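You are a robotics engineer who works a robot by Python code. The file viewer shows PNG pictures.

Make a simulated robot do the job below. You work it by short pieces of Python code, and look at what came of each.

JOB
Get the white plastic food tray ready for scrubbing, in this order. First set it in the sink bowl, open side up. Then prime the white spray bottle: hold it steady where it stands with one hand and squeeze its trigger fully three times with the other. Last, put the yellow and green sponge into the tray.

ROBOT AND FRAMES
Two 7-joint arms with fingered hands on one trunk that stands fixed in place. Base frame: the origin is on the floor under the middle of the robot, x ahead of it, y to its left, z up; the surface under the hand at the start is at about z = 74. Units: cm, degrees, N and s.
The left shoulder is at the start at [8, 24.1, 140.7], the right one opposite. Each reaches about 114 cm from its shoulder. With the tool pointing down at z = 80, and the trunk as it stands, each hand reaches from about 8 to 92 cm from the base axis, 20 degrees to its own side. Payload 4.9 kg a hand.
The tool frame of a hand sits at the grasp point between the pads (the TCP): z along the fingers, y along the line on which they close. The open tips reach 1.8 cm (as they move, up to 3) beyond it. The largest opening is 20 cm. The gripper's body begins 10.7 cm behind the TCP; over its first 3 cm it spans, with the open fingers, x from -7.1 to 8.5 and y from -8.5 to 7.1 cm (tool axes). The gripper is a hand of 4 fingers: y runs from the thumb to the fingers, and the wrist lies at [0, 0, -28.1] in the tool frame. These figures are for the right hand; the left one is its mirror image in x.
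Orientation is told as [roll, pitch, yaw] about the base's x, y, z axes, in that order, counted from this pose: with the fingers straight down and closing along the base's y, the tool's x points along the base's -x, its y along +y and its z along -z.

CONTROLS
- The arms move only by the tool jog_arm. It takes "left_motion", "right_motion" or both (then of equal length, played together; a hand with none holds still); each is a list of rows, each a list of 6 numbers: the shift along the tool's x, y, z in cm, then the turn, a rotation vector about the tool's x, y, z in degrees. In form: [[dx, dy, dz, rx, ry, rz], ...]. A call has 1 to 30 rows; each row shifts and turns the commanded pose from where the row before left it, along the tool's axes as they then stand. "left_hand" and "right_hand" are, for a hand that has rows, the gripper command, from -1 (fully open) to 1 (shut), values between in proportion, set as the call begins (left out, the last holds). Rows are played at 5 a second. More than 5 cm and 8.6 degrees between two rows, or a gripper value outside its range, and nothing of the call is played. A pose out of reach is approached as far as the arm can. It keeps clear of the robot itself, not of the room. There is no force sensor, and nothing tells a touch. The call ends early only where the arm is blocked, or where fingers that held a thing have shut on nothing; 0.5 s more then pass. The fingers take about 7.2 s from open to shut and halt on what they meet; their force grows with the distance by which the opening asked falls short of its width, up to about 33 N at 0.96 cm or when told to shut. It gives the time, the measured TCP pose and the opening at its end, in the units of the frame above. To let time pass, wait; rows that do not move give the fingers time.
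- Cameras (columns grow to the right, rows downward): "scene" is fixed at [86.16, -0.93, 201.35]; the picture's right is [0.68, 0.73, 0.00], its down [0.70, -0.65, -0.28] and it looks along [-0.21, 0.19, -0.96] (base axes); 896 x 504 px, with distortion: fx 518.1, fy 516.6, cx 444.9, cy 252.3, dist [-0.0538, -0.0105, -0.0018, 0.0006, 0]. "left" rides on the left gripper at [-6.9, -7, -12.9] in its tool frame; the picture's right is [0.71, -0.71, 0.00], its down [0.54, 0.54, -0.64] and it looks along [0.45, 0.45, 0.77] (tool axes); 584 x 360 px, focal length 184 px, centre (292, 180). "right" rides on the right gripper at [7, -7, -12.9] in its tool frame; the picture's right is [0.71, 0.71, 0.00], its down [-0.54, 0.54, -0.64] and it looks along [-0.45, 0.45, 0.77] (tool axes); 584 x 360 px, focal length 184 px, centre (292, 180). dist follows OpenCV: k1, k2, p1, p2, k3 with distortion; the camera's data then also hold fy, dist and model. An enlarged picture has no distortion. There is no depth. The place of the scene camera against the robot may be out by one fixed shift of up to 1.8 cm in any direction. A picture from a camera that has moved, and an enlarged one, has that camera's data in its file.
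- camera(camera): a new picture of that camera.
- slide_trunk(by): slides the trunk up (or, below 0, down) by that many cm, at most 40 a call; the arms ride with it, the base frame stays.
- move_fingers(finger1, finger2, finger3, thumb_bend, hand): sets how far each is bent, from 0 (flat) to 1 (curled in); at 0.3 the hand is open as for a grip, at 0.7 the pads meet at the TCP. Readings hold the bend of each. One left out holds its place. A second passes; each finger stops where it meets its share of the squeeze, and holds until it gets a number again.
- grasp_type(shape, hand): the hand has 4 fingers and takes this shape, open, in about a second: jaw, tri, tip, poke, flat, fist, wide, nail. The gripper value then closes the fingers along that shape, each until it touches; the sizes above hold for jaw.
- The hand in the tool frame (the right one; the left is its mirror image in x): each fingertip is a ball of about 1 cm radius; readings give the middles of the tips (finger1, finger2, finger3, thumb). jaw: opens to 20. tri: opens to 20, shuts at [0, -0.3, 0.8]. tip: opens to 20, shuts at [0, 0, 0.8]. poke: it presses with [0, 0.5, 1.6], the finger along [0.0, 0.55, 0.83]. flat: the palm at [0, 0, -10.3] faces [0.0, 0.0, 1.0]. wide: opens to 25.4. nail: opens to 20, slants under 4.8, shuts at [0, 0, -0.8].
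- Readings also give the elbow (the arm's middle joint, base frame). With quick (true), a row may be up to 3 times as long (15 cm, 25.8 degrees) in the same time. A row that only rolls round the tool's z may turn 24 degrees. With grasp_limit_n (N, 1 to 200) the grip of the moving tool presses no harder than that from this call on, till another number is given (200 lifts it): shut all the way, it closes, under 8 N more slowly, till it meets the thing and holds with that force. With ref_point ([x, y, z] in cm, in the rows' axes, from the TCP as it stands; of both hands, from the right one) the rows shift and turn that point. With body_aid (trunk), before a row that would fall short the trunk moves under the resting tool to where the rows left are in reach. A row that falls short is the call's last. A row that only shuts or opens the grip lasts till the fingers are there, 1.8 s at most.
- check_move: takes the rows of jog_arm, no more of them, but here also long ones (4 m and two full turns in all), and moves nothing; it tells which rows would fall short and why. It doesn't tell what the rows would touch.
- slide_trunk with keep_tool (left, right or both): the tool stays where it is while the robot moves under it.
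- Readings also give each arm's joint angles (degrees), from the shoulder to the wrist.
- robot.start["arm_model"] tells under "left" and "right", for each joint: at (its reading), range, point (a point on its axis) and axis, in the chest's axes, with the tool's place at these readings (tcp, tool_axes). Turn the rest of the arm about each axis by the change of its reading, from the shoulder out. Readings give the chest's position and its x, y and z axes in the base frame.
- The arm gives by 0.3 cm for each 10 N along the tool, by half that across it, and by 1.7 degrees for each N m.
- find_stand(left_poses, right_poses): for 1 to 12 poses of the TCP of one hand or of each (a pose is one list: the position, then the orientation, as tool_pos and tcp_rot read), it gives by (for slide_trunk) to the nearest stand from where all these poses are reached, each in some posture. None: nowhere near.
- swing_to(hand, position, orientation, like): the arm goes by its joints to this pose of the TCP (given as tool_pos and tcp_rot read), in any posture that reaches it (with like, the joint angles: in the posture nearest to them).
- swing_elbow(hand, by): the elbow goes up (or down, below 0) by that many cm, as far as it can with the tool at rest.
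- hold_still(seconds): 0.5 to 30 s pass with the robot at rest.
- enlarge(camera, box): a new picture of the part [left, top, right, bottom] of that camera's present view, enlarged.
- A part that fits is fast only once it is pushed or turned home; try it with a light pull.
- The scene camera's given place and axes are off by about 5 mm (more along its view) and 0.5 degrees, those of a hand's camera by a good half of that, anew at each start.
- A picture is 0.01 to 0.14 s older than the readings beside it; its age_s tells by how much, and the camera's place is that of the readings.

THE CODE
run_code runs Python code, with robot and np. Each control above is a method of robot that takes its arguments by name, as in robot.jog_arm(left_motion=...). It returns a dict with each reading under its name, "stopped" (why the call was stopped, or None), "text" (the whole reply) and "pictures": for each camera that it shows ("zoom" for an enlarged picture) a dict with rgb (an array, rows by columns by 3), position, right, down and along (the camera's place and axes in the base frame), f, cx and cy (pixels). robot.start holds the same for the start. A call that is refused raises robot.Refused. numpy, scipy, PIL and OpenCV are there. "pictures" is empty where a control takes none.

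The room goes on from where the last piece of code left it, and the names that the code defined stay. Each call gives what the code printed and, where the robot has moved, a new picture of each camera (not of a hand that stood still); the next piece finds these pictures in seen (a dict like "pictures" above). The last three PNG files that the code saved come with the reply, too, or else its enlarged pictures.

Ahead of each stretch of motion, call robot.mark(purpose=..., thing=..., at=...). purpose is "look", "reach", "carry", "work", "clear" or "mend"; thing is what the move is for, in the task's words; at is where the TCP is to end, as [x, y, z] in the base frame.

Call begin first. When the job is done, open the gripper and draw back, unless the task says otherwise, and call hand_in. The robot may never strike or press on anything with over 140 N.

Request:
begin()

```text
The code runs in /workdir/runs/start0.
time: 0.0
left_tool_pos: [50.57, 40.93, 119.4]
left_tcp_rot: [0.0, 0.1, 0.1]
left_opening: 19.98
left_shape: jaw
left_bend: [0.3, 0.3, 0.3, 0.3]
left_fingertips: [[-10.96, 0.04, 0.79], [0.02, 10.94, 0.82], [10.96, -0.02, 0.8], [0.0, -11.03, 0.75]]
left_joint angles: [-34.0, 76.2, 71.0, 127.5, -89.9, -113.3, -1.2]
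left_elbow: [46.42, 2.78, 131.59]
right_tool_pos: [73.36, -5.04, 119.88]
right_tcp_rot: [0.0, 0.0, 0.0]
right_opening: 20.0
right_shape: jaw
right_bend: [0.3, 0.3, 0.3, 0.3]
right_fingertips: [[10.9, 0.06, 0.77], [0.04, 10.87, 0.79], [-10.87, -0.03, 0.79], [0.03, -11.0, 0.79]]
right_joint angles: [20.1, 75.8, -62.8, 87.6, 72.7, -115.5, -30.0]
right_elbow: [50.27, -35.82, 131.36]
trunk travel left (down, up): [-42.5, 41.5]
chest position: [0.79, -0.03, 140.64]
chest axes: [[1.0, 0.0, -0.0053], [0.0, 1.0, 0.0002], [0.0053, -0.0002, 1.0]]
at 0 s; pictures: scene, right, left
```

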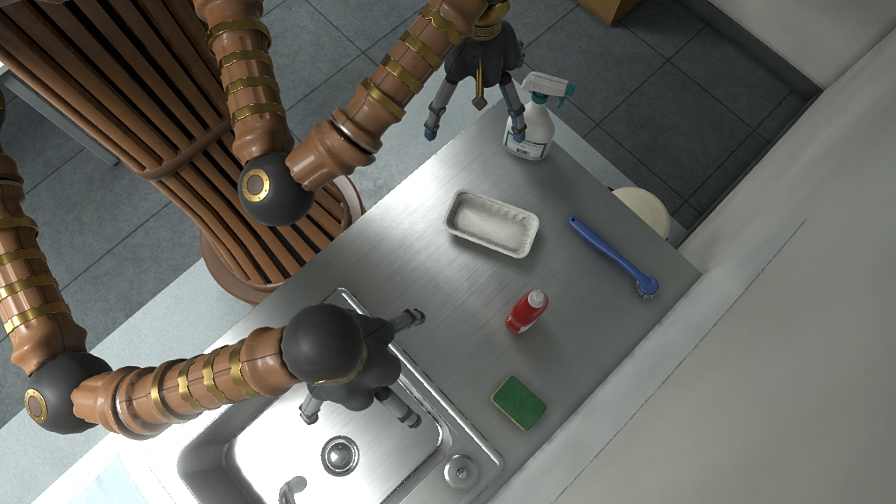

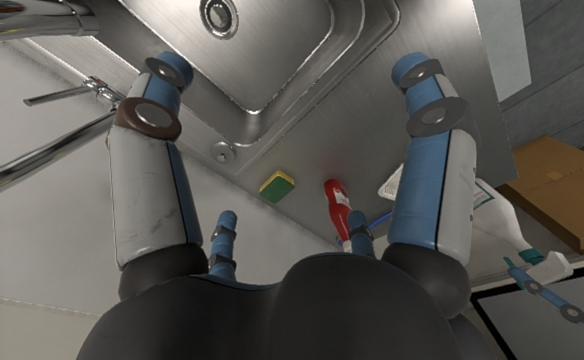

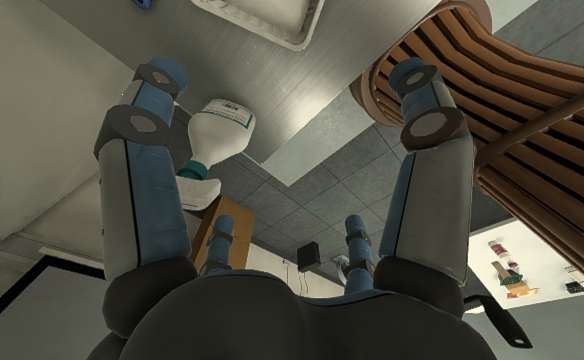

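```python
import pprint
print(robot.start.keys())
pprint.pprint(robot.start['arm_model'])
for k,p in robot.start['pictures'].items():
    print(k,{a:b for a,b in p.items() if a!='rgb'})
z1=robot.enlarge(camera='scene',box=[480,50,600,170])
z2=robot.enlarge(camera='scene',box=[430,170,550,280])
z3=robot.enlarge(camera='left',box=[160,80,280,220])
print({a:b for a,b in z1['pictures']['zoom'].items() if a!='rgb'}, z1['pictures']['zoom']['rgb'].shape)
```

```text
dict_keys(['stopped', 'text', 'time', 'left_tool_pos', 'left_tcp_rot', 'left_opening', 'left_shape', 'left_bend', 'left_fingertips', 'left_joint angles', 'left_elbow', 'right_tool_pos', 'right_tcp_rot', 'right_opening', 'right_shape', 'right_bend', 'right_fingertips', 'right_joint angles', 'right_elbow', 'trunk travel left (down, up)', 'chest position', 'chest axes', 'pictures', 'arm_model'])
{'left': {'at': [-33.95, 76.23, 71.02, 127.5, -89.95, -113.31, -1.19],
          'axis': [[-0.0053, 0.0002, 1.0],
                   [-0.5585, -0.8295, -0.0028],
                   [-0.8069, 0.5425, 0.2337],
                   [0.0002, -0.3953, 0.9185],
                   [0.0226, -0.9183, -0.3952],
                   [0.9997, 0.0205, 0.0095],
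                   [-0.0096, 0.0004, 1.0]],
          'point': [[7.2, 24.13, 11.08],
                    [7.26, 24.12, 0.05],
                    [18.08, 16.85, -3.09],
                    [45.79, 2.93, -9.08],
                    [49.63, 15.15, -3.82],
                    [49.0, 40.93, 7.27],
                    [49.06, 40.92, 0.27]],
          'range': [[-107.0, 107.0],
                    [-66.0, 124.0],
                    [-147.0, 147.0],
                    [2.0, 147.0],
                    [-164.0, 164.0],
                    [-115.0, 115.0],
                    [-172.0, 172.0]],
          'slides': [False, False, False, False, False, False, False],
          'tcp': [49.26, 40.92, -20.8],
          'tool_axes': [[-1.0, 0.0003, -0.0096],
                        [0.0003, 1.0, -0.0004],
                        [0.0096, -0.0004, -1.0]]},
 'right': {'at': [20.12, 75.78, -62.78, 87.63, 72.73, -115.54, -29.96],
           'axis': [[0.0053, -0.0002, -1.0],
                    [-0.344, -0.939, -0.0016],
                    [0.9115, -0.3335, -0.2408],
                    [0.0432, -0.5045, 0.8623],
                    [0.4463, 0.782, 0.4351],
                    [0.8664, -0.4993, 0.0087],
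                    [0.0097, -0.0006, -1.0]],
           'point': [[7.2, -24.06, 11.09],
                     [7.26, -24.06, 0.06],
                     [19.49, -28.54, -3.17],
                     [49.71, -35.68, -8.87],
                     [59.31, -26.87, -4.19],
                     [71.84, -4.92, 8.02],
                     [71.91, -4.92, 1.02]],
           'range': [[-107.0, 107.0],
                     [-66.0, 124.0],
                     [-147.0, 147.0],
                     [2.0, 147.0],
                     [-164.0, 164.0],
                     [-115.0, 115.0],
                     [-172.0, 172.0]],
           'slides': [False, False, False, False, False, False, False],
           'tcp': [72.11, -4.93, -20.05],
           'tool_axes': [[-1.0, -0.0001, -0.0097],
                         [-0.0001, 1.0, -0.0006],
                         [0.0097, -0.0006, -1.0]]}}
scene {'position': array([ 86.16,  -0.93, 201.35]), 'right': array([0.6826, 0.7308, 0.    ]), 'down': array([ 0.7005, -0.6543, -0.285 ]), 'along': array([-0.2083,  0.1946, -0.9585]), 'f': 518.1, 'cx': 444.9, 'cy': 252.3, 'fy': 516.6, 'dist': array([-0.0538, -0.0105, -0.0018,  0.0006,  0.    ]), 'model': 'radial', 'age_s': 0.082}
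right {'position': array([ 66.41, -11.91, 132.71]), 'right': array([-7.064e-01,  7.078e-01, -1.000e-04]), 'down': array([0.5411, 0.54  , 0.6447]), 'along': array([ 0.4565,  0.4554, -0.7644]), 'f': 184.2, 'cx': 292.0, 'cy': 180.0, 'age_s': 0.039}
left {'position': array([ 57.38,  33.64, 132.35]), 'right': array([-7.074e-01, -7.068e-01, -5.000e-04]), 'down': array([-0.5412,  0.5411,  0.6437]), 'along': array([-0.4546,  0.4556, -0.7652]), 'f': 184.2, 'cx': 292.0, 'cy': 180.0, 'age_s': 0.017}
{'position': array([ 86.16,  -0.93, 201.35]), 'right': array([0.6826, 0.7308, 0.    ]), 'down': array([ 0.7005, -0.6543, -0.285 ]), 'along': array([-0.2083,  0.1946, -0.9585]), 'f': 2136.9, 'cx': 51.8, 'cy': 846.1, 'age_s': 0.082} (506, 896, 3)
at 0 s; pictures: 002_zoom.png, 003_zoom.png, 004_zoom.png
```

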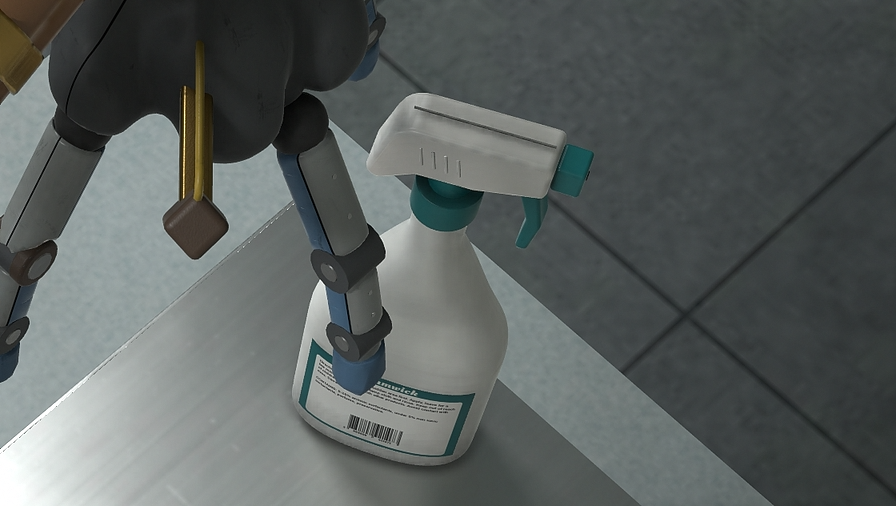

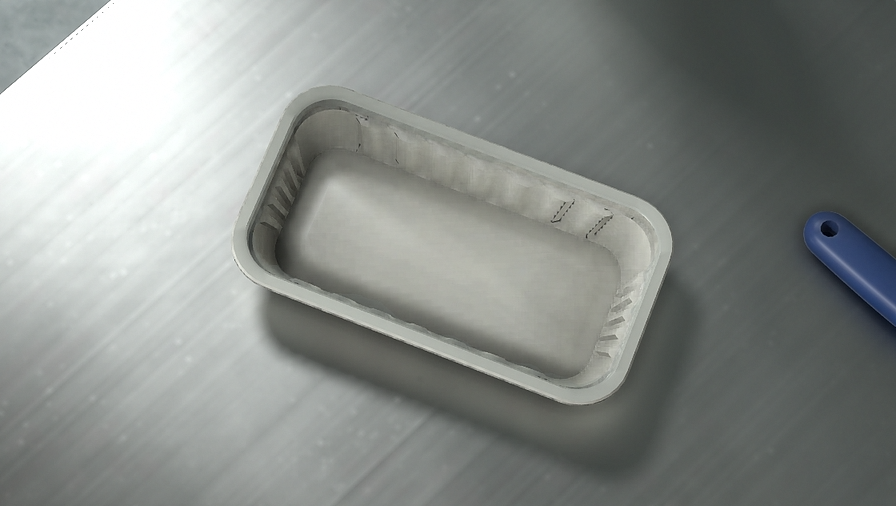

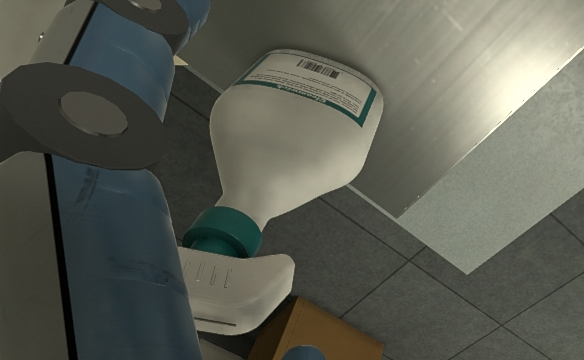

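```python
from PIL import Image, ImageDraw
import cv2
from scipy.spatial.transform import Rotation as Rot
S0=robot.start['pictures']
Z={}
Z['bot_s']=z1['pictures']['zoom'];Z['tray_s']=z2['pictures']['zoom'];Z['bot_l']=z3['pictures']['zoom']
def ray(p,u,v):
    x=(u-p['cx'])/p['f']; y=(v-p['cy'])/p.get('fy',p['f'])
    if 'dist' in p:
        K=np.array([[p['f'],0,p['cx']],[0,p['fy'],p['cy']],[0,0,1]])
        x,y=cv2.undistortPoints(np.array([[[u,v]]],float),K,np.array(p['dist']))[0,0]
    d=np.array(p['along'])+x*np.array(p['right'])+y*np.array(p['down'])
    return np.array(p['position'],float),d/np.linalg.norm(d)
def onz(p,u,v,z):
    o,d=ray(p,u,v); return o+d*(z-o[2])/d[2]
def tri(*obs):
    A=np.zeros((3,3));b=np.zeros(3);rs=[]
    for p,u,v in obs:
        o,d=ray(p,u,v);M=np.eye(3)-np.outer(d,d);A+=M;b+=M@o;rs.append((o,M))
    X=np.linalg.solve(A,b)
    return X.round(2),[round(float(np.linalg.norm(M@(X-o))),2) for o,M in rs]
def proj(p,X):
    d=np.array(X,float)-np.array(p['position'])
    z=d@p['along'];x=d@p['right']/z;y=d@p['down']/z
    if 'dist' in p:
        k1,k2,p1,p2,k3=p['dist'];r2=x*x+y*y;f=1+k1*r2+k2*r2*r2+k3*r2**3
        x,y=x*f+2*p1*x*y+p2*(r2+2*x*x),y*f+p1*(r2+2*y*y)+2*p2*x*y
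    return np.array([p['cx']+p['f']*x,p['cy']+p.get('fy',p['f'])*y])
def zoom(cam,box):
    return robot.enlarge(camera=cam,box=box)['pictures']['zoom']
np.set_printoptions(suppress=True,precision=2)
Z['head_s']=zoom('scene',[505,62,595,122])
Z['bot_r']=zoom('right',[460,170,584,300])
Z['sink_s']=zoom('scene',[150,270,560,504])
for k in Z: print(k,Z[k]['f'],Z[k]['cx'],Z[k]['cy'],Z[k]['rgb'].shape)
```

```text
bot_s 2136.9 51.8 846.1 (506, 896, 3)
tray_s 2367.7 241.2 378.1 (506, 896, 3)
bot_l 473.6 477.1 257.1 (360, 584, 3)
head_s 4240.1 -419.5 1577.6 (506, 896, 3)
bot_r 510.1 -224.6 27.7 (360, 584, 3)
sink_s 1066.9 643.5 -36.7 (506, 896, 3)
at 0 s; pictures: 005_zoom.png, 006_zoom.png, 007_zoom.png
```

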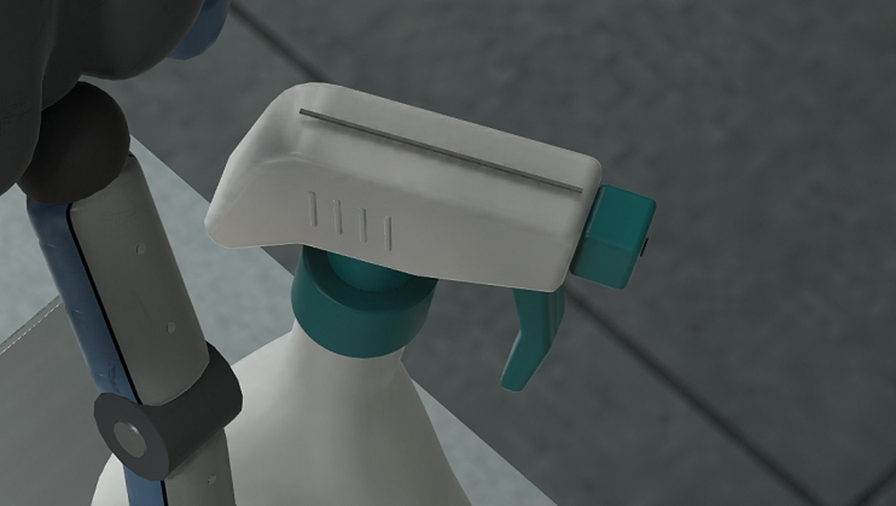

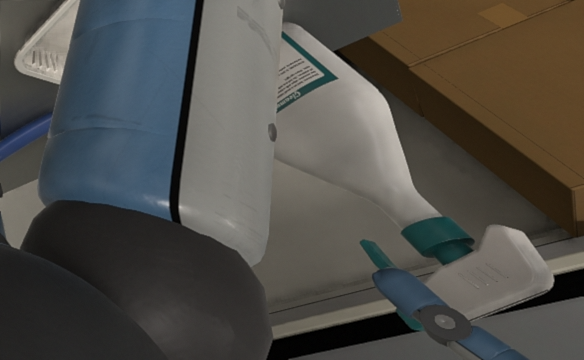

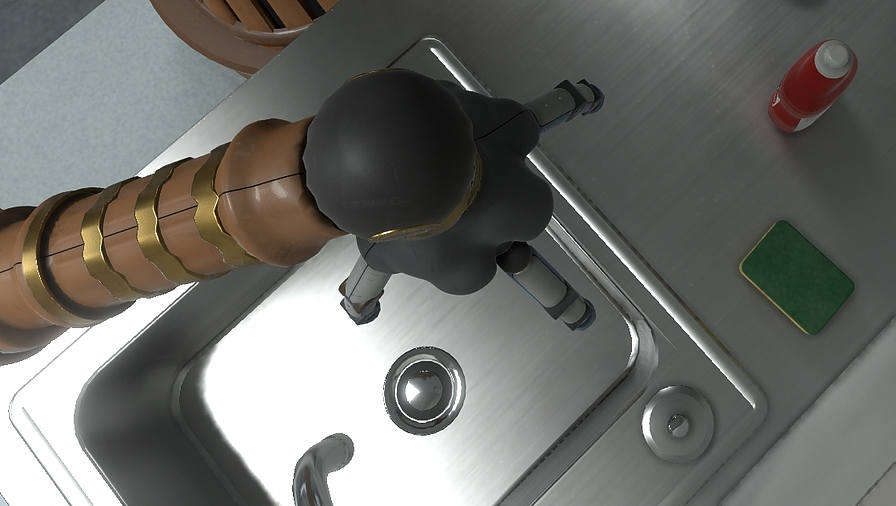

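```python
Z['sink_r']=zoom('right',[130,0,420,180])
Z['sp_r']=zoom('right',[200,130,370,240])
Z['tray_l']=zoom('left',[170,0,350,100])
for k in Z: print(k,Z[k]['f'],Z[k]['cx'],Z[k]['cy'],Z[k]['rgb'].shape)
```

```text
bot_s 2136.9 51.8 846.1 (506, 896, 3)
tray_s 2367.7 241.2 378.1 (506, 896, 3)
bot_l 473.6 477.1 257.1 (360, 584, 3)
head_s 4240.1 -419.5 1577.6 (506, 896, 3)
bot_r 510.1 -224.6 27.7 (360, 584, 3)
sink_s 1066.9 643.5 -36.7 (506, 896, 3)
sink_r 368.4 326.0 360.0 (360, 584, 3)
sp_r 602.8 314.9 163.6 (360, 584, 3)
tray_l 597.6 395.8 584.0 (360, 584, 3)
at 0 s; pictures: 008_zoom.png, 009_zoom.png, 010_zoom.png
```

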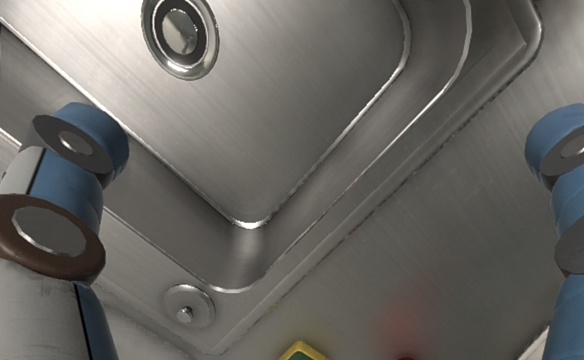

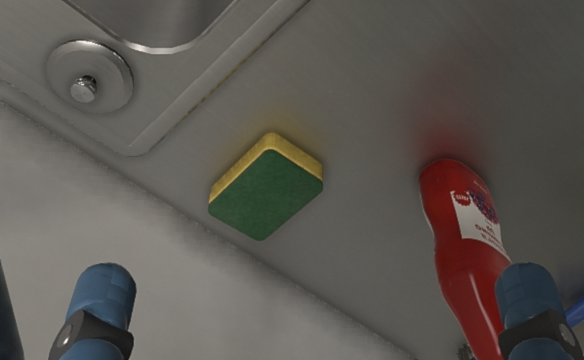

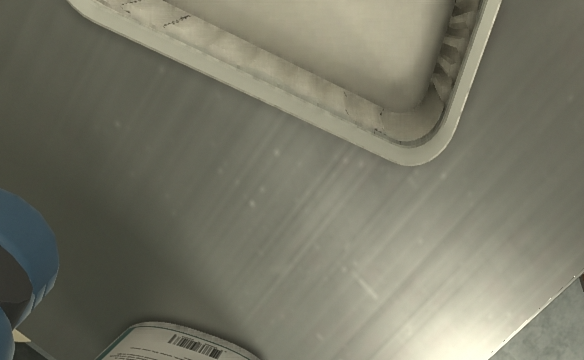

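```python
def Rtool(rpy):
    return Rot.from_euler('xyz',rpy,degrees=True).as_matrix()@np.diag([-1.,1,-1])
def tips(r,h):
    R=Rtool(r[h+'_tcp_rot']); return np.array(r[h+'_tool_pos'])+np.array(r[h+'_fingertips'])@R.T
st=robot.start
for h in ['left','right']:
    for t in tips(st,h): print(h,t,proj(S0['scene'],t),proj(Z['bot_s'] if h=='left' else Z['sink_s'],t))
print('drain',tri((Z['sink_s'],424,391),(Z['sink_r'],180,32)))
print('plug knob',tri((Z['sink_s'],679,425),(Z['sp_r'],82,92)))
print('sponge',tri((Z['sink_s'],781,218),(Z['sp_r'],326,185)),tri((Z['sink_s'],857,286),(Z['sp_r'],260,243)),tri((Z['sink_s'],815,337),(Z['sp_r'],206,208)),tri((Z['sink_s'],738,268),(Z['sp_r'],271,146)))
print('head line rear',tri((Z['head_s'],300,111),(Z['bot_l'],237,324)))
print('barcode',tri((Z['bot_s'],375,428),(Z['bot_l'],318,68),(Z['tray_l'],196,346)))
print('trigger tip',tri((Z['head_s'],512,386),(Z['bot_r'],366,242)))
print('counter corner', onz(Z['bot_l'],399,219,74))
print('tray marks', tri((Z['tray_s'],598,227),(Z['tray_l'],130,2)), tri((Z['tray_s'],563,211),(Z['tray_l'],175,20)),tri((Z['tray_s'],343,109),(Z['tray_l'],377,130)))
```

```text
left [ 61.53  40.99 118.59] [522.01 134.92] [370.7  359.35]
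left [ 50.53  51.87 118.58] [520.56  62.32] [365.95  55.12]
left [ 39.61  40.89 118.62] [438.51  59.85] [25.11 45.43]
left [ 50.59  29.9  118.65] [435.15 132.54] [ 11.43 349.88]
right [ 62.46  -4.98 119.11] [325.94 311.05] [397.43  85.28]
right [ 73.32   5.83 119.09] [421.02 314.73] [594.24  92.44]
right [ 84.23  -5.07 119.09] [416.44 414.42] [584.43 300.62]
right [ 73.33 -16.04 119.09] [315.74 410.55] [374.66 293.82]
drain (array([ 78.02, -26.61,  71.51]), [0.7, 0.7])
plug knob (array([97.76, -6.86, 93.3 ]), [0.5, 0.5])
sponge (array([90.8 , 13.22, 94.02]), [0.39, 0.39]) (array([100.33,  14.07,  94.04]), [0.39, 0.39]) (array([100.92,   7.9 ,  93.31]), [0.43, 0.43]) (array([91.25,  7.  , 93.66]), [0.53, 0.53])
head line rear (array([ 54.01,  51.33, 118.92]), [0.06, 0.06])
barcode (array([57.3 , 51.26, 93.9 ]), [0.57, 0.29, 0.28])
trigger tip (array([ 60.2 ,  54.48, 110.97]), [0.29, 0.29])
counter corner [36.35 71.4  74.  ]
tray marks (array([68.69, 40.38, 90.73]), [0.56, 0.56]) (array([66.85, 39.57, 90.61]), [0.38, 0.38]) (array([56.1 , 35.24, 91.61]), [0.82, 0.82])
at 0 s; pictures: none, as the robot has not moved
```

```python
Z['lf']=zoom('scene',[405,40,565,160])
Z['rf']=zoom('scene',[280,295,450,440])
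Z['left_all']=zoom('left',[100,30,400,330])
for k in ['lf','rf']:
    im=Image.fromarray(Z[k]['rgb']).resize((1792,1012),Image.LANCZOS);d=ImageDraw.Draw(im)
    for h in ['left','right']:
        for t in tips(st,h):
            u,v=proj(Z[k],t)*2;r=2*Z[k]['f']/np.linalg.norm(t-Z[k]['position'])
            d.ellipse([u-r,v-r,u+r,v+r],outline='red')
    im.save(k+'.png')
Image.fromarray(Z['left_all']['rgb']).resize((1168,720),Image.LANCZOS).save('la.png')
```

```text
at 0 s; pictures: lf.png, rf.png, la.png
```

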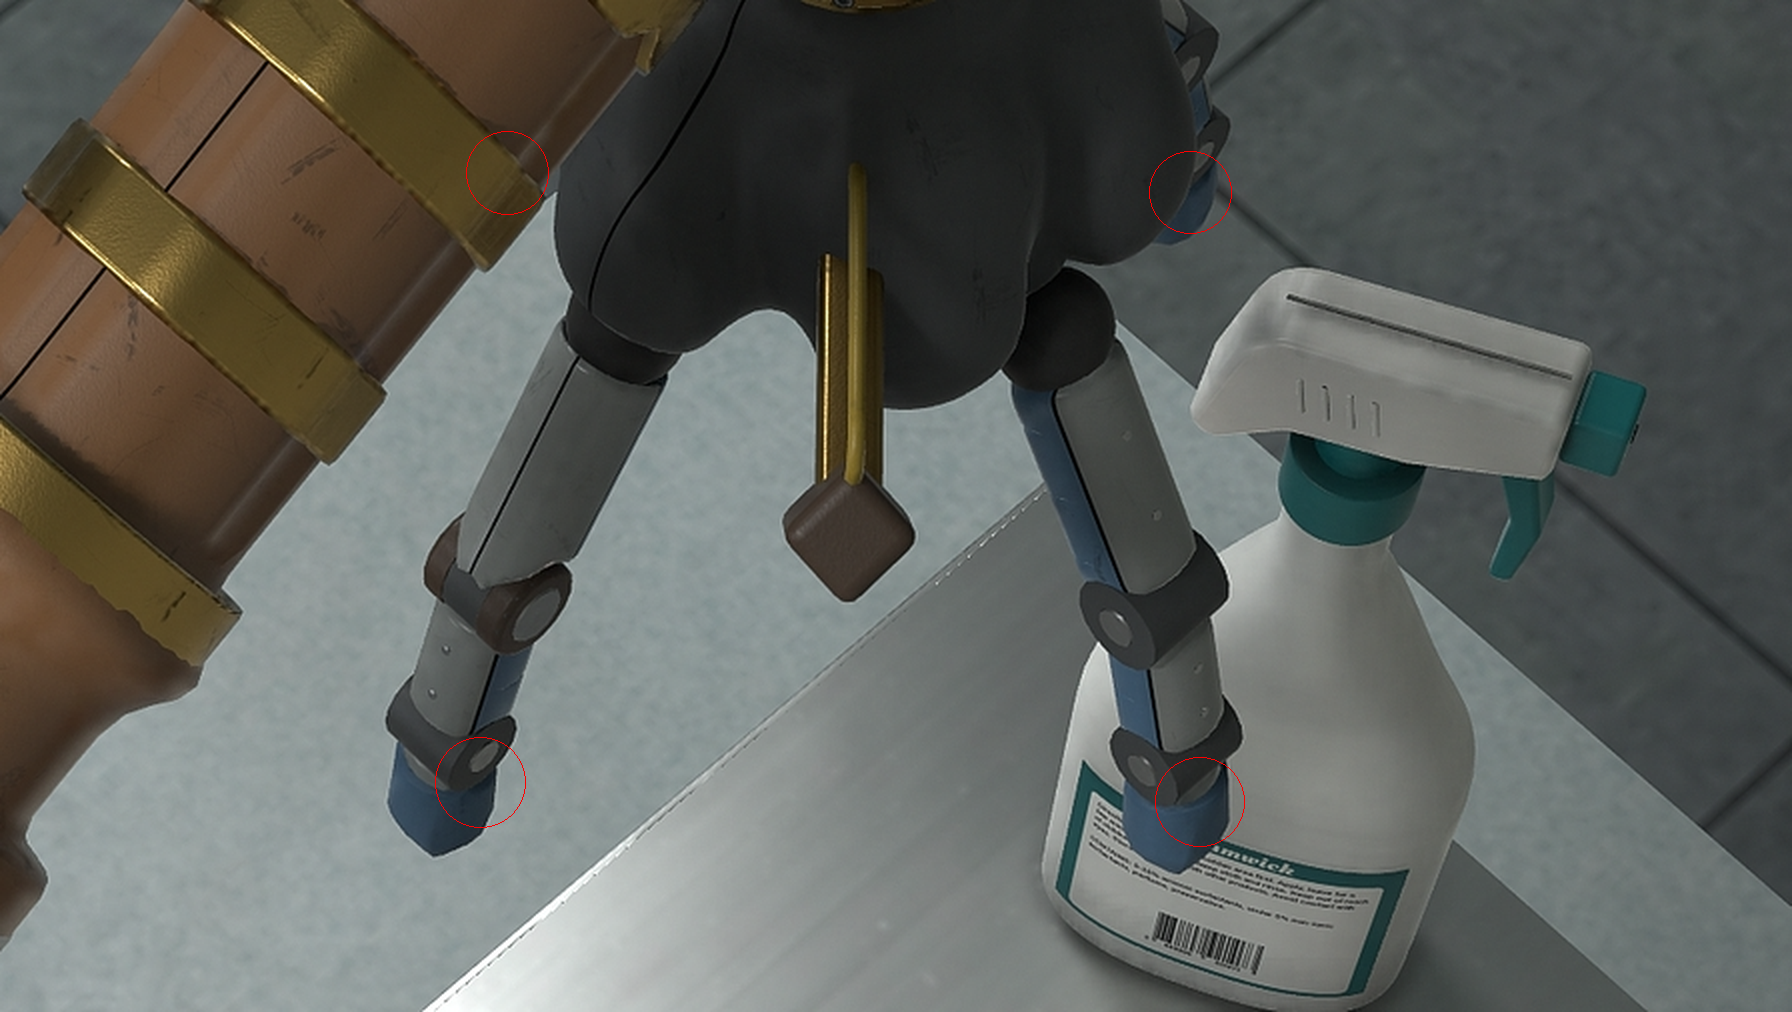

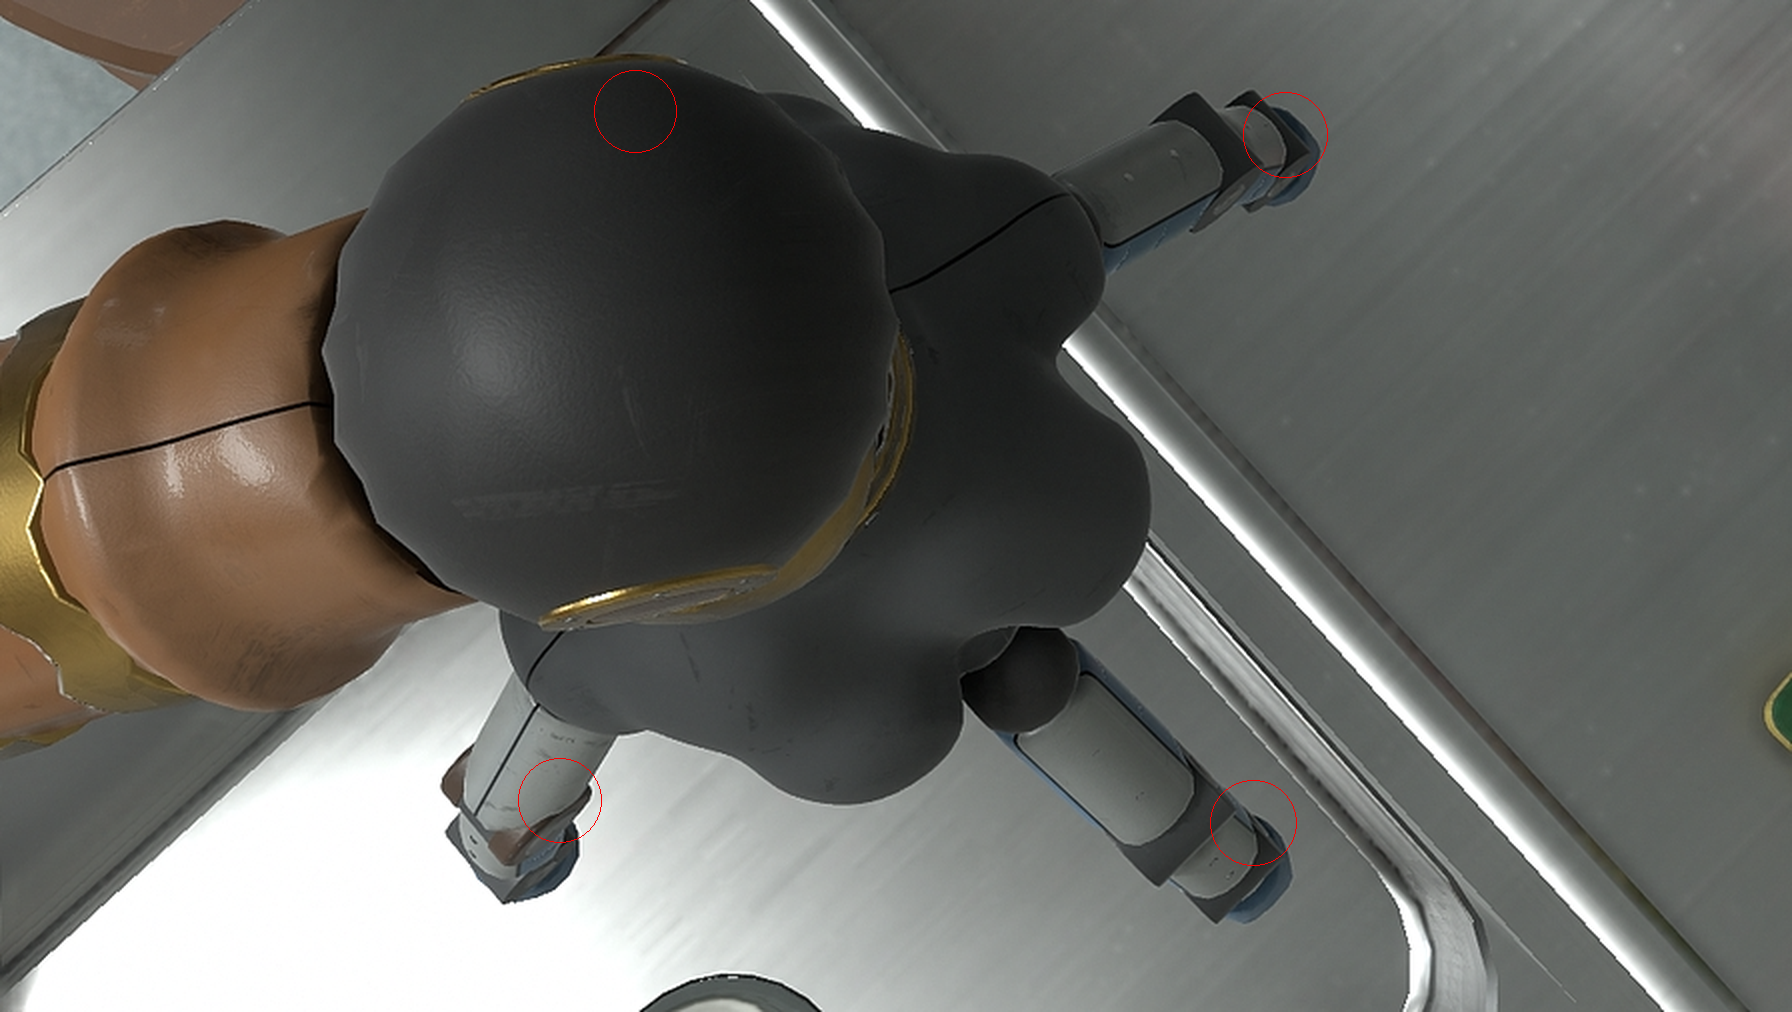

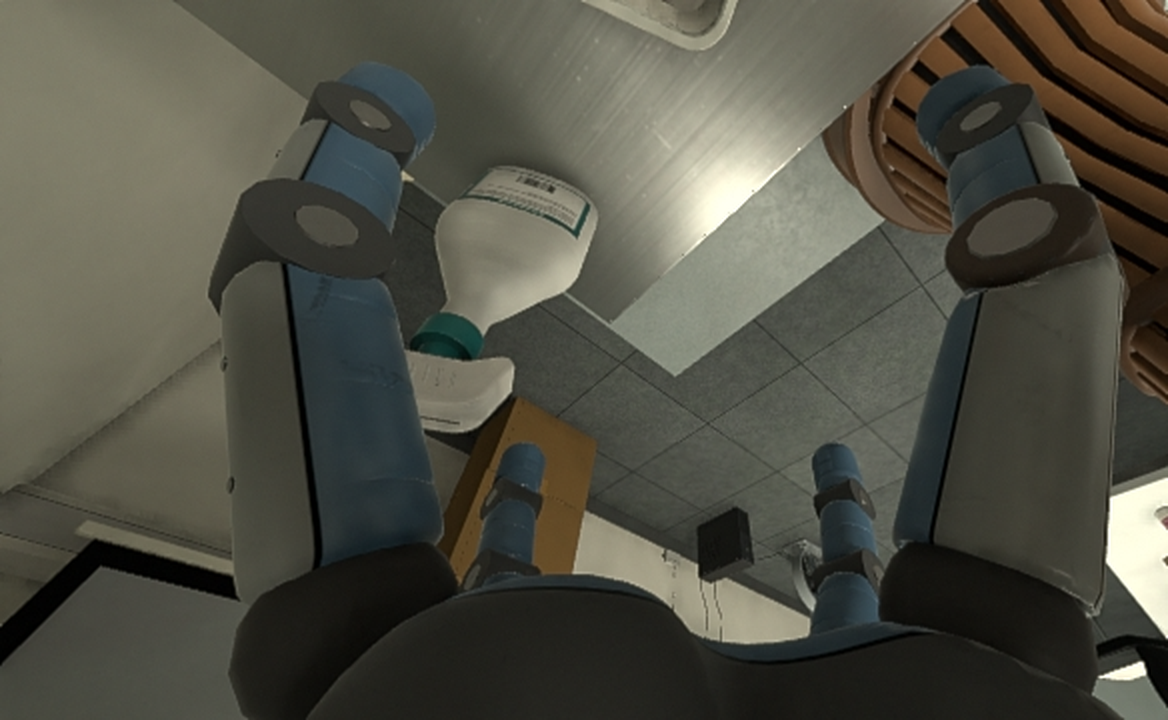

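```python
def show(k,s=2,name=None,pts=None,grid=False):
    p=Z[k] if isinstance(k,str) else k
    im=Image.fromarray(p['rgb']);im=im.resize((int(im.width*s),int(im.height*s)),Image.LANCZOS);d=ImageDraw.Draw(im)
    if pts is not None:
        for X in pts:
            u,v=proj(p,X)*s;d.ellipse([u-2,v-2,u+2,v+2],outline='red')
    im.save((name or k)+'.png')
Z['head_l']=zoom('left',[150,150,250,212])
Z['body_l']=zoom('left',[170,92,270,154])
Z['head_r']=zoom('right',[484,228,584,290])
for k in ['head_l','body_l','head_r']: show(k)
```

```text
at 0 s; pictures: head_l.png, body_l.png, head_r.png
```

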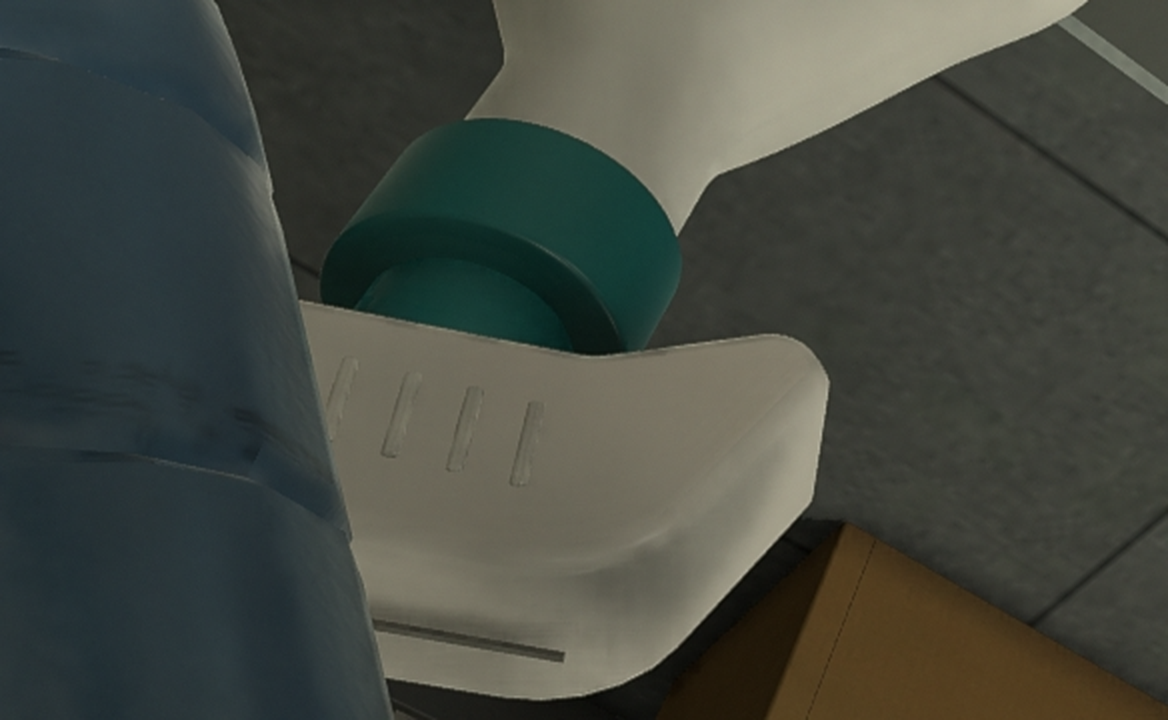

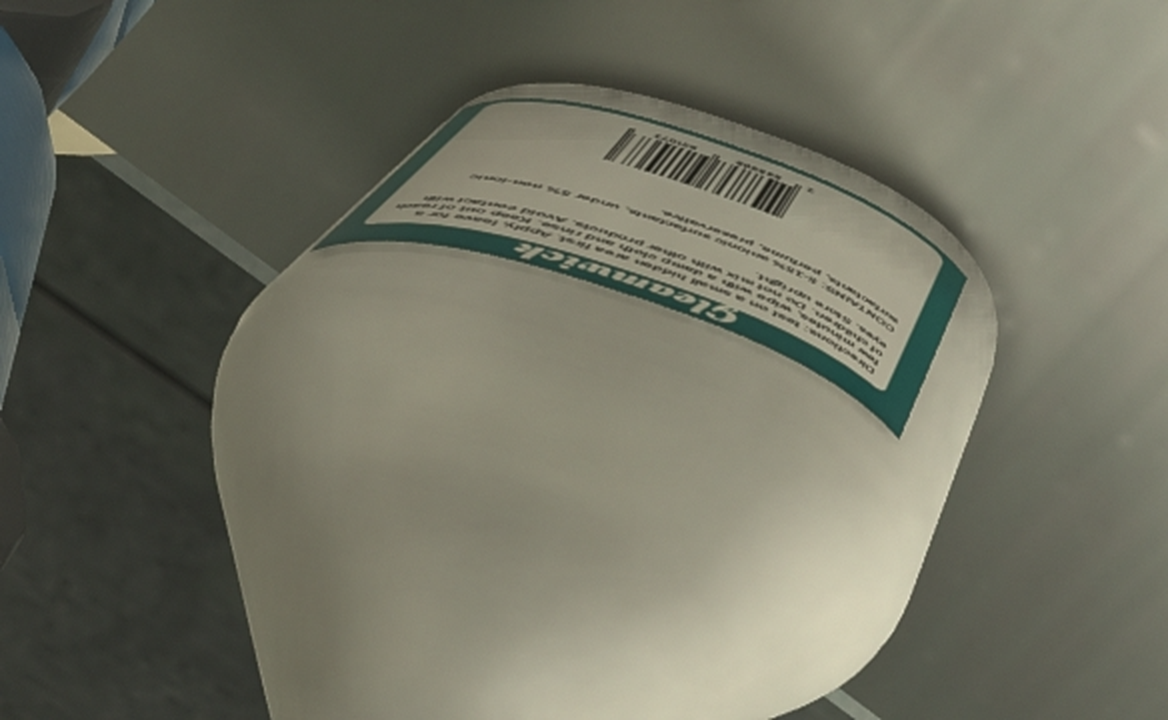

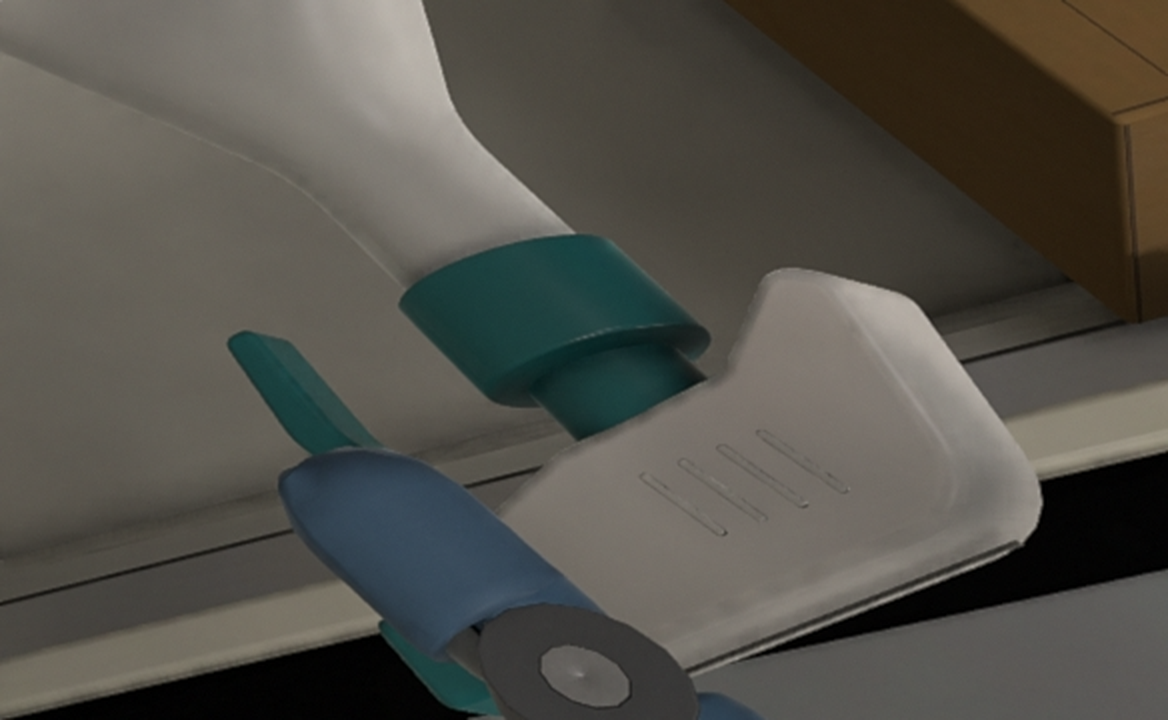

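```python
Z['body_s']=zoom('scene',[485,100,575,168])
Z['body_r']=zoom('right',[450,165,550,227])
Z['tap_r']=zoom('right',[0,0,300,200])
for k in ['body_s','body_r','tap_r']: show(k)
```

```text
at 0 s; pictures: body_s.png, body_r.png, tap_r.png
```

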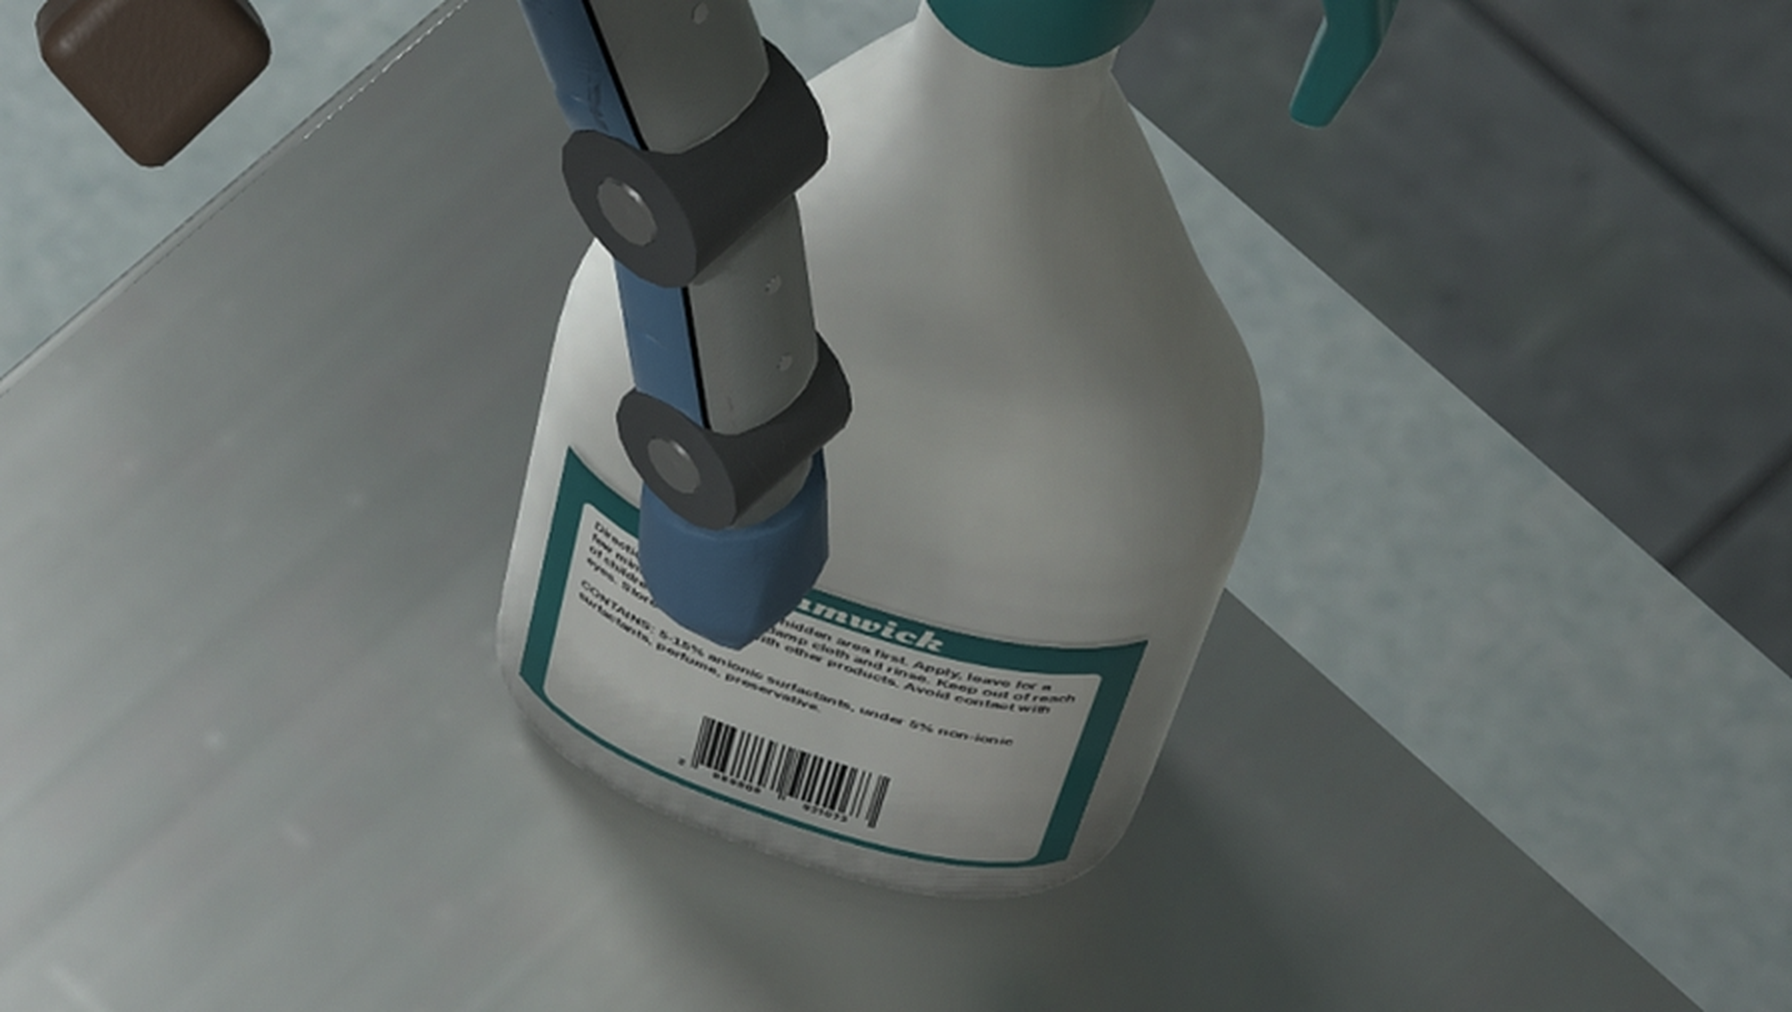

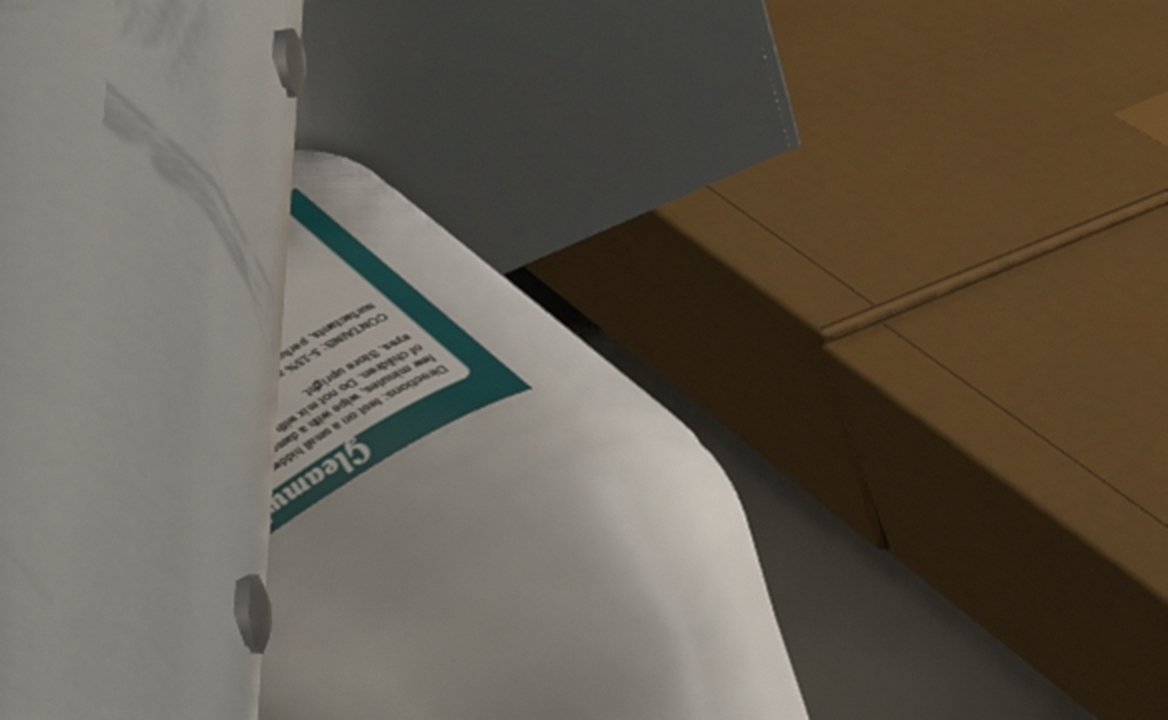

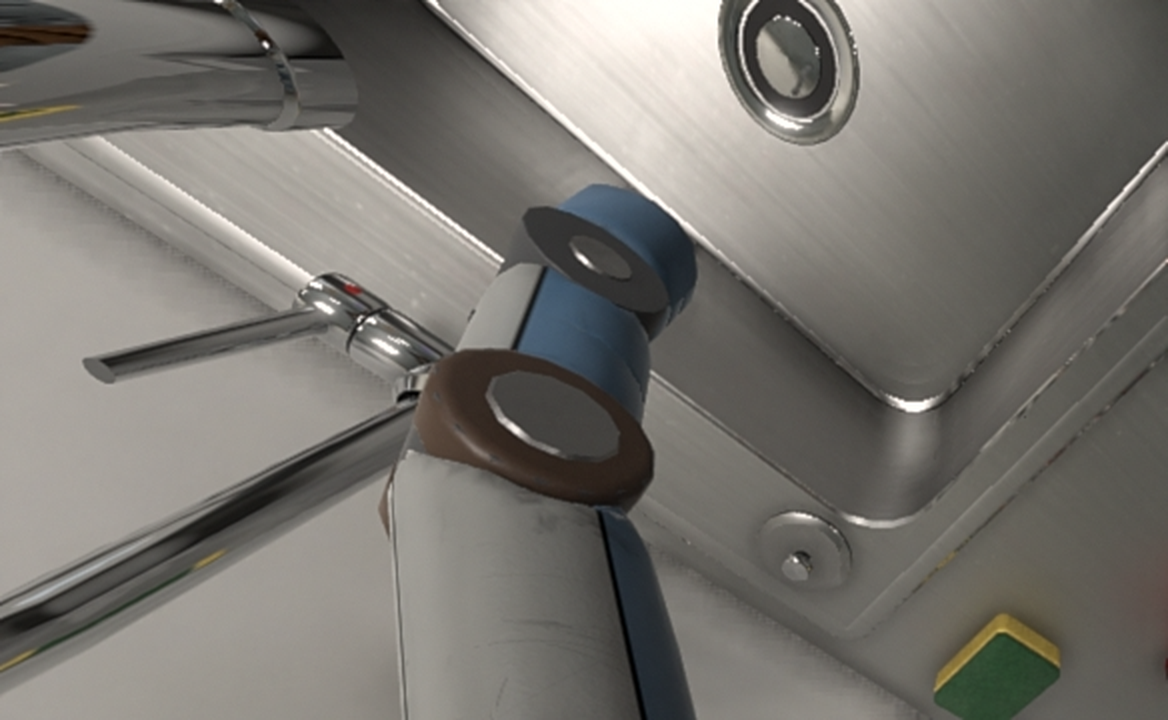

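```python
from scipy.optimize import least_squares
camof={k:('scene' if k.endswith('_s') or k in('lf','rf') else 'left' if k.endswith('_l') or k=='left_all' else 'right') for k in Z}
def corr(p,c):
    q=dict(p);B=np.array([p['right'],p['down'],p['along']]).T
    B2=B@Rot.from_rotvec(np.radians(c[3:6])).as_matrix()
    q['position']=np.array(p['position'])+B@c[:3];q['right'],q['down'],q['along']=B2.T
    return q
h2=lambda k,u,v:(k,u/2,v/2)
F={
'line_rear':[('head_s',300,111),h2('head_l',564,657),h2('head_r',1020,543)],
'rib1t':[('head_s',312,191),h2('head_l',519,485),h2('head_r',846,491)],
'rib1b':[('head_s',314,226),h2('head_l',536,402),h2('head_r',762,431)],
'rib4b':[('head_s',388,250),h2('head_l',352,358),h2('head_r',645,474)],
'labTL':[h2('body_s',570,446),h2('body_l',900,438),h2('body_r',532,388)],
'labTR':[h2('body_s',1147,640),h2('body_l',313,250)],
'labBL':[h2('body_s',520,675),h2('body_l',966,277),h2('body_r',297,188)],
'barTL':[h2('body_s',703,716),h2('body_l',783,217)],
'barTR':[h2('body_s',890,778),h2('body_l',604,158)],
'corner':[('bot_l',399,219),h2('body_r',800,145)],
'tm1':[('tray_s',598,227),('tray_l',130,2)],
'tm2':[('tray_s',563,211),('tray_l',175,20)],
'disc1':[h2('body_s',673,458),h2('head_r',585,676),h2('left_all',370,114)],
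'disc2':[h2('body_s',626,210),h2('left_all',326,224)],
'drain':[('sink_s',424,391),('sink_r',180,32)],
'knob':[('sink_s',679,425),('sp_r',82,92)],
'sp1':[('sink_s',781,218),('sp_r',326,185)],
'sp2':[('sink_s',857,286),('sp_r',260,243)],
'sp3':[('sink_s',815,337),('sp_r',206,208)],
'sp4':[('sink_s',739,267),('sp_r',271,146)],
}
W={'tm1':.1,'tm2':.3,'drain':.5,'sp1':.5,'sp2':.5,'sp3':.5,'sp4':.5,'disc2':.3}
TL=tips(st,'left');TR=tips(st,'right')
K=[(TL[0],h2('lf',1176,820)),(TL[3],h2('lf',441,805)),(TL[1],h2('lf',1173,200)),(TR[1],h2('rf',1272,158)),(TR[2],h2('rf',1243,872)),(TR[3],h2('rf',528,850)),
(TL[0],h2('head_r',340,503)),(TL[0],h2('left_all',385,110)),(TL[3],h2('left_all',965,112)),(TL[1],h2('left_all',521,465)),(TL[2],h2('left_all',836,465)),(TR[2],('sp_r',106,292)),(TR[1],('sp_r',528,292)),(TR[3],h2('tap_r',622,258))]
names=list(F)
def res(x):
    C={'scene':x[:6],'left':x[6:12],'right':x[12:18]}
    P={k:corr(Z[k],C[camof[k]]) for k in camof}
    r=list(x[:3]/1.2)+list(x[3:6]/.5)+list(x[6:9]/.25)+list(x[9:12]/.3)+list(x[12:15]/.25)+list(x[15:18]/.3)
    for i,n in enumerate(names):
        X=x[18+3*i:21+3*i]
        for k,u,v in F[n]: r+=list((proj(P[k],X)-[u,v])/1.2*W.get(n,1))
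    for X,(k,u,v) in K:
        r+=list((proj(P[k],X)-[u,v])/P[k]['f']*((X-P[k]['position'])@P[k]['along'])/0.25)
    return np.array(r)
x0=np.concatenate([np.zeros(18)]+[tri(*[(Z[k],u,v) for k,u,v in F[n]])[0] for n in names])
sol=least_squares(res,x0,loss='soft_l1');x=sol.x
CAL={'scene':x[:6],'left':x[6:12],'right':x[12:18]};print(CAL,sol.cost)
for i,n in enumerate(names):print(n,x[18+3*i:21+3*i])
print(res(x).round(1))
P={k:corr(Z[k],CAL[camof[k]]) for k in camof}
```

```text
{'scene': array([0.34, 0.09, 1.2 , 0.42, 0.08, 0.36]), 'left': array([-0.01, -0.27, -0.03,  0.18,  0.09, -0.09]), 'right': array([ 0.04, -0.15, -0.55, -0.16,  0.2 , -0.02])} 13.103775416797674
line_rear [ 53.83  52.59 117.74]
rib1t [ 55.09  51.91 116.69]
rib1b [ 55.34  51.96 115.6 ]
rib4b [ 56.95  52.75 115.58]
labTL [52.91 50.01 99.57]
labTR [61.06 53.92 99.54]
labBL [52.94 50.01 92.66]
barTL [56.1  50.47 94.96]
barTR [58.81 51.81 94.93]
corner [42.91 59.97 91.02]
tm1 [68.64 40.22 92.14]
tm2 [66.84 39.38 92.22]
disc1 [ 61.01  39.94 121.14]
disc2 [ 59.67  39.82 125.07]
drain [ 77.35 -25.5   73.88]
knob [97.14 -6.45 93.72]
sp1 [90.51 13.74 93.89]
sp2 [99.9  14.42 94.25]
sp3 [100.44   8.26  93.57]
sp4 [90.97  7.6  93.43]
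[ 0.3  0.1  1.   0.8  0.2  0.7 -0.  -1.1 -0.1  0.6  0.3 -0.3  0.2 -0.6
 -2.2 -0.5  0.7 -0.1  0.1  0.1 -0.   0.   0.1 -0.1  0.2  0.3 -0.1  0.1
  0.4 -0.4 -0.3 -0.3  0.2  0.  -0.8  0.7 -0.4 -0.5 -0.  -0.1 -0.6  0.3
 -0.   0.  -0.1 -0.   0.  -0.1 -0.2  0.3 -0.2  0.4  0.3 -0.2  0.6 -0.1
 -0.2  0.2  0.1 -0.   0.1 -0.1 -0.   0.  -0.   0.1 -1.  -0.6  0.2 -0.2
  0.3 -0.1  0.3 -0.1  0.2 -0.1  0.2 -0.1  0.4  0.5  0.7 -0.5 -0.2 -0.1
  0.  -0.1  0.1 -0.2  0.1 -0.  -0.1 -0.  -0.3  0.5  0.4  0.1  0.  -0.3
 -0.3 -0.   0.  -0.2 -0.2 -0.   0.  -0.1 -0.1 -0.   0.1 -0.3 -0.3 -0.
  0.2 -0.5  0.9 -0.5 -0.7  0.1 -0.6  0.6 -0.6 -0.5  0.2 -0.2  2.9  1.4
  0.1 -0.1 -0.4 -0.6  0.3 -0.7 -0.3 -0.6 -0.7 -0.3 -1.2 -0.4  0.   0.1]
at 0 s; pictures: none, as the robot has not moved
```

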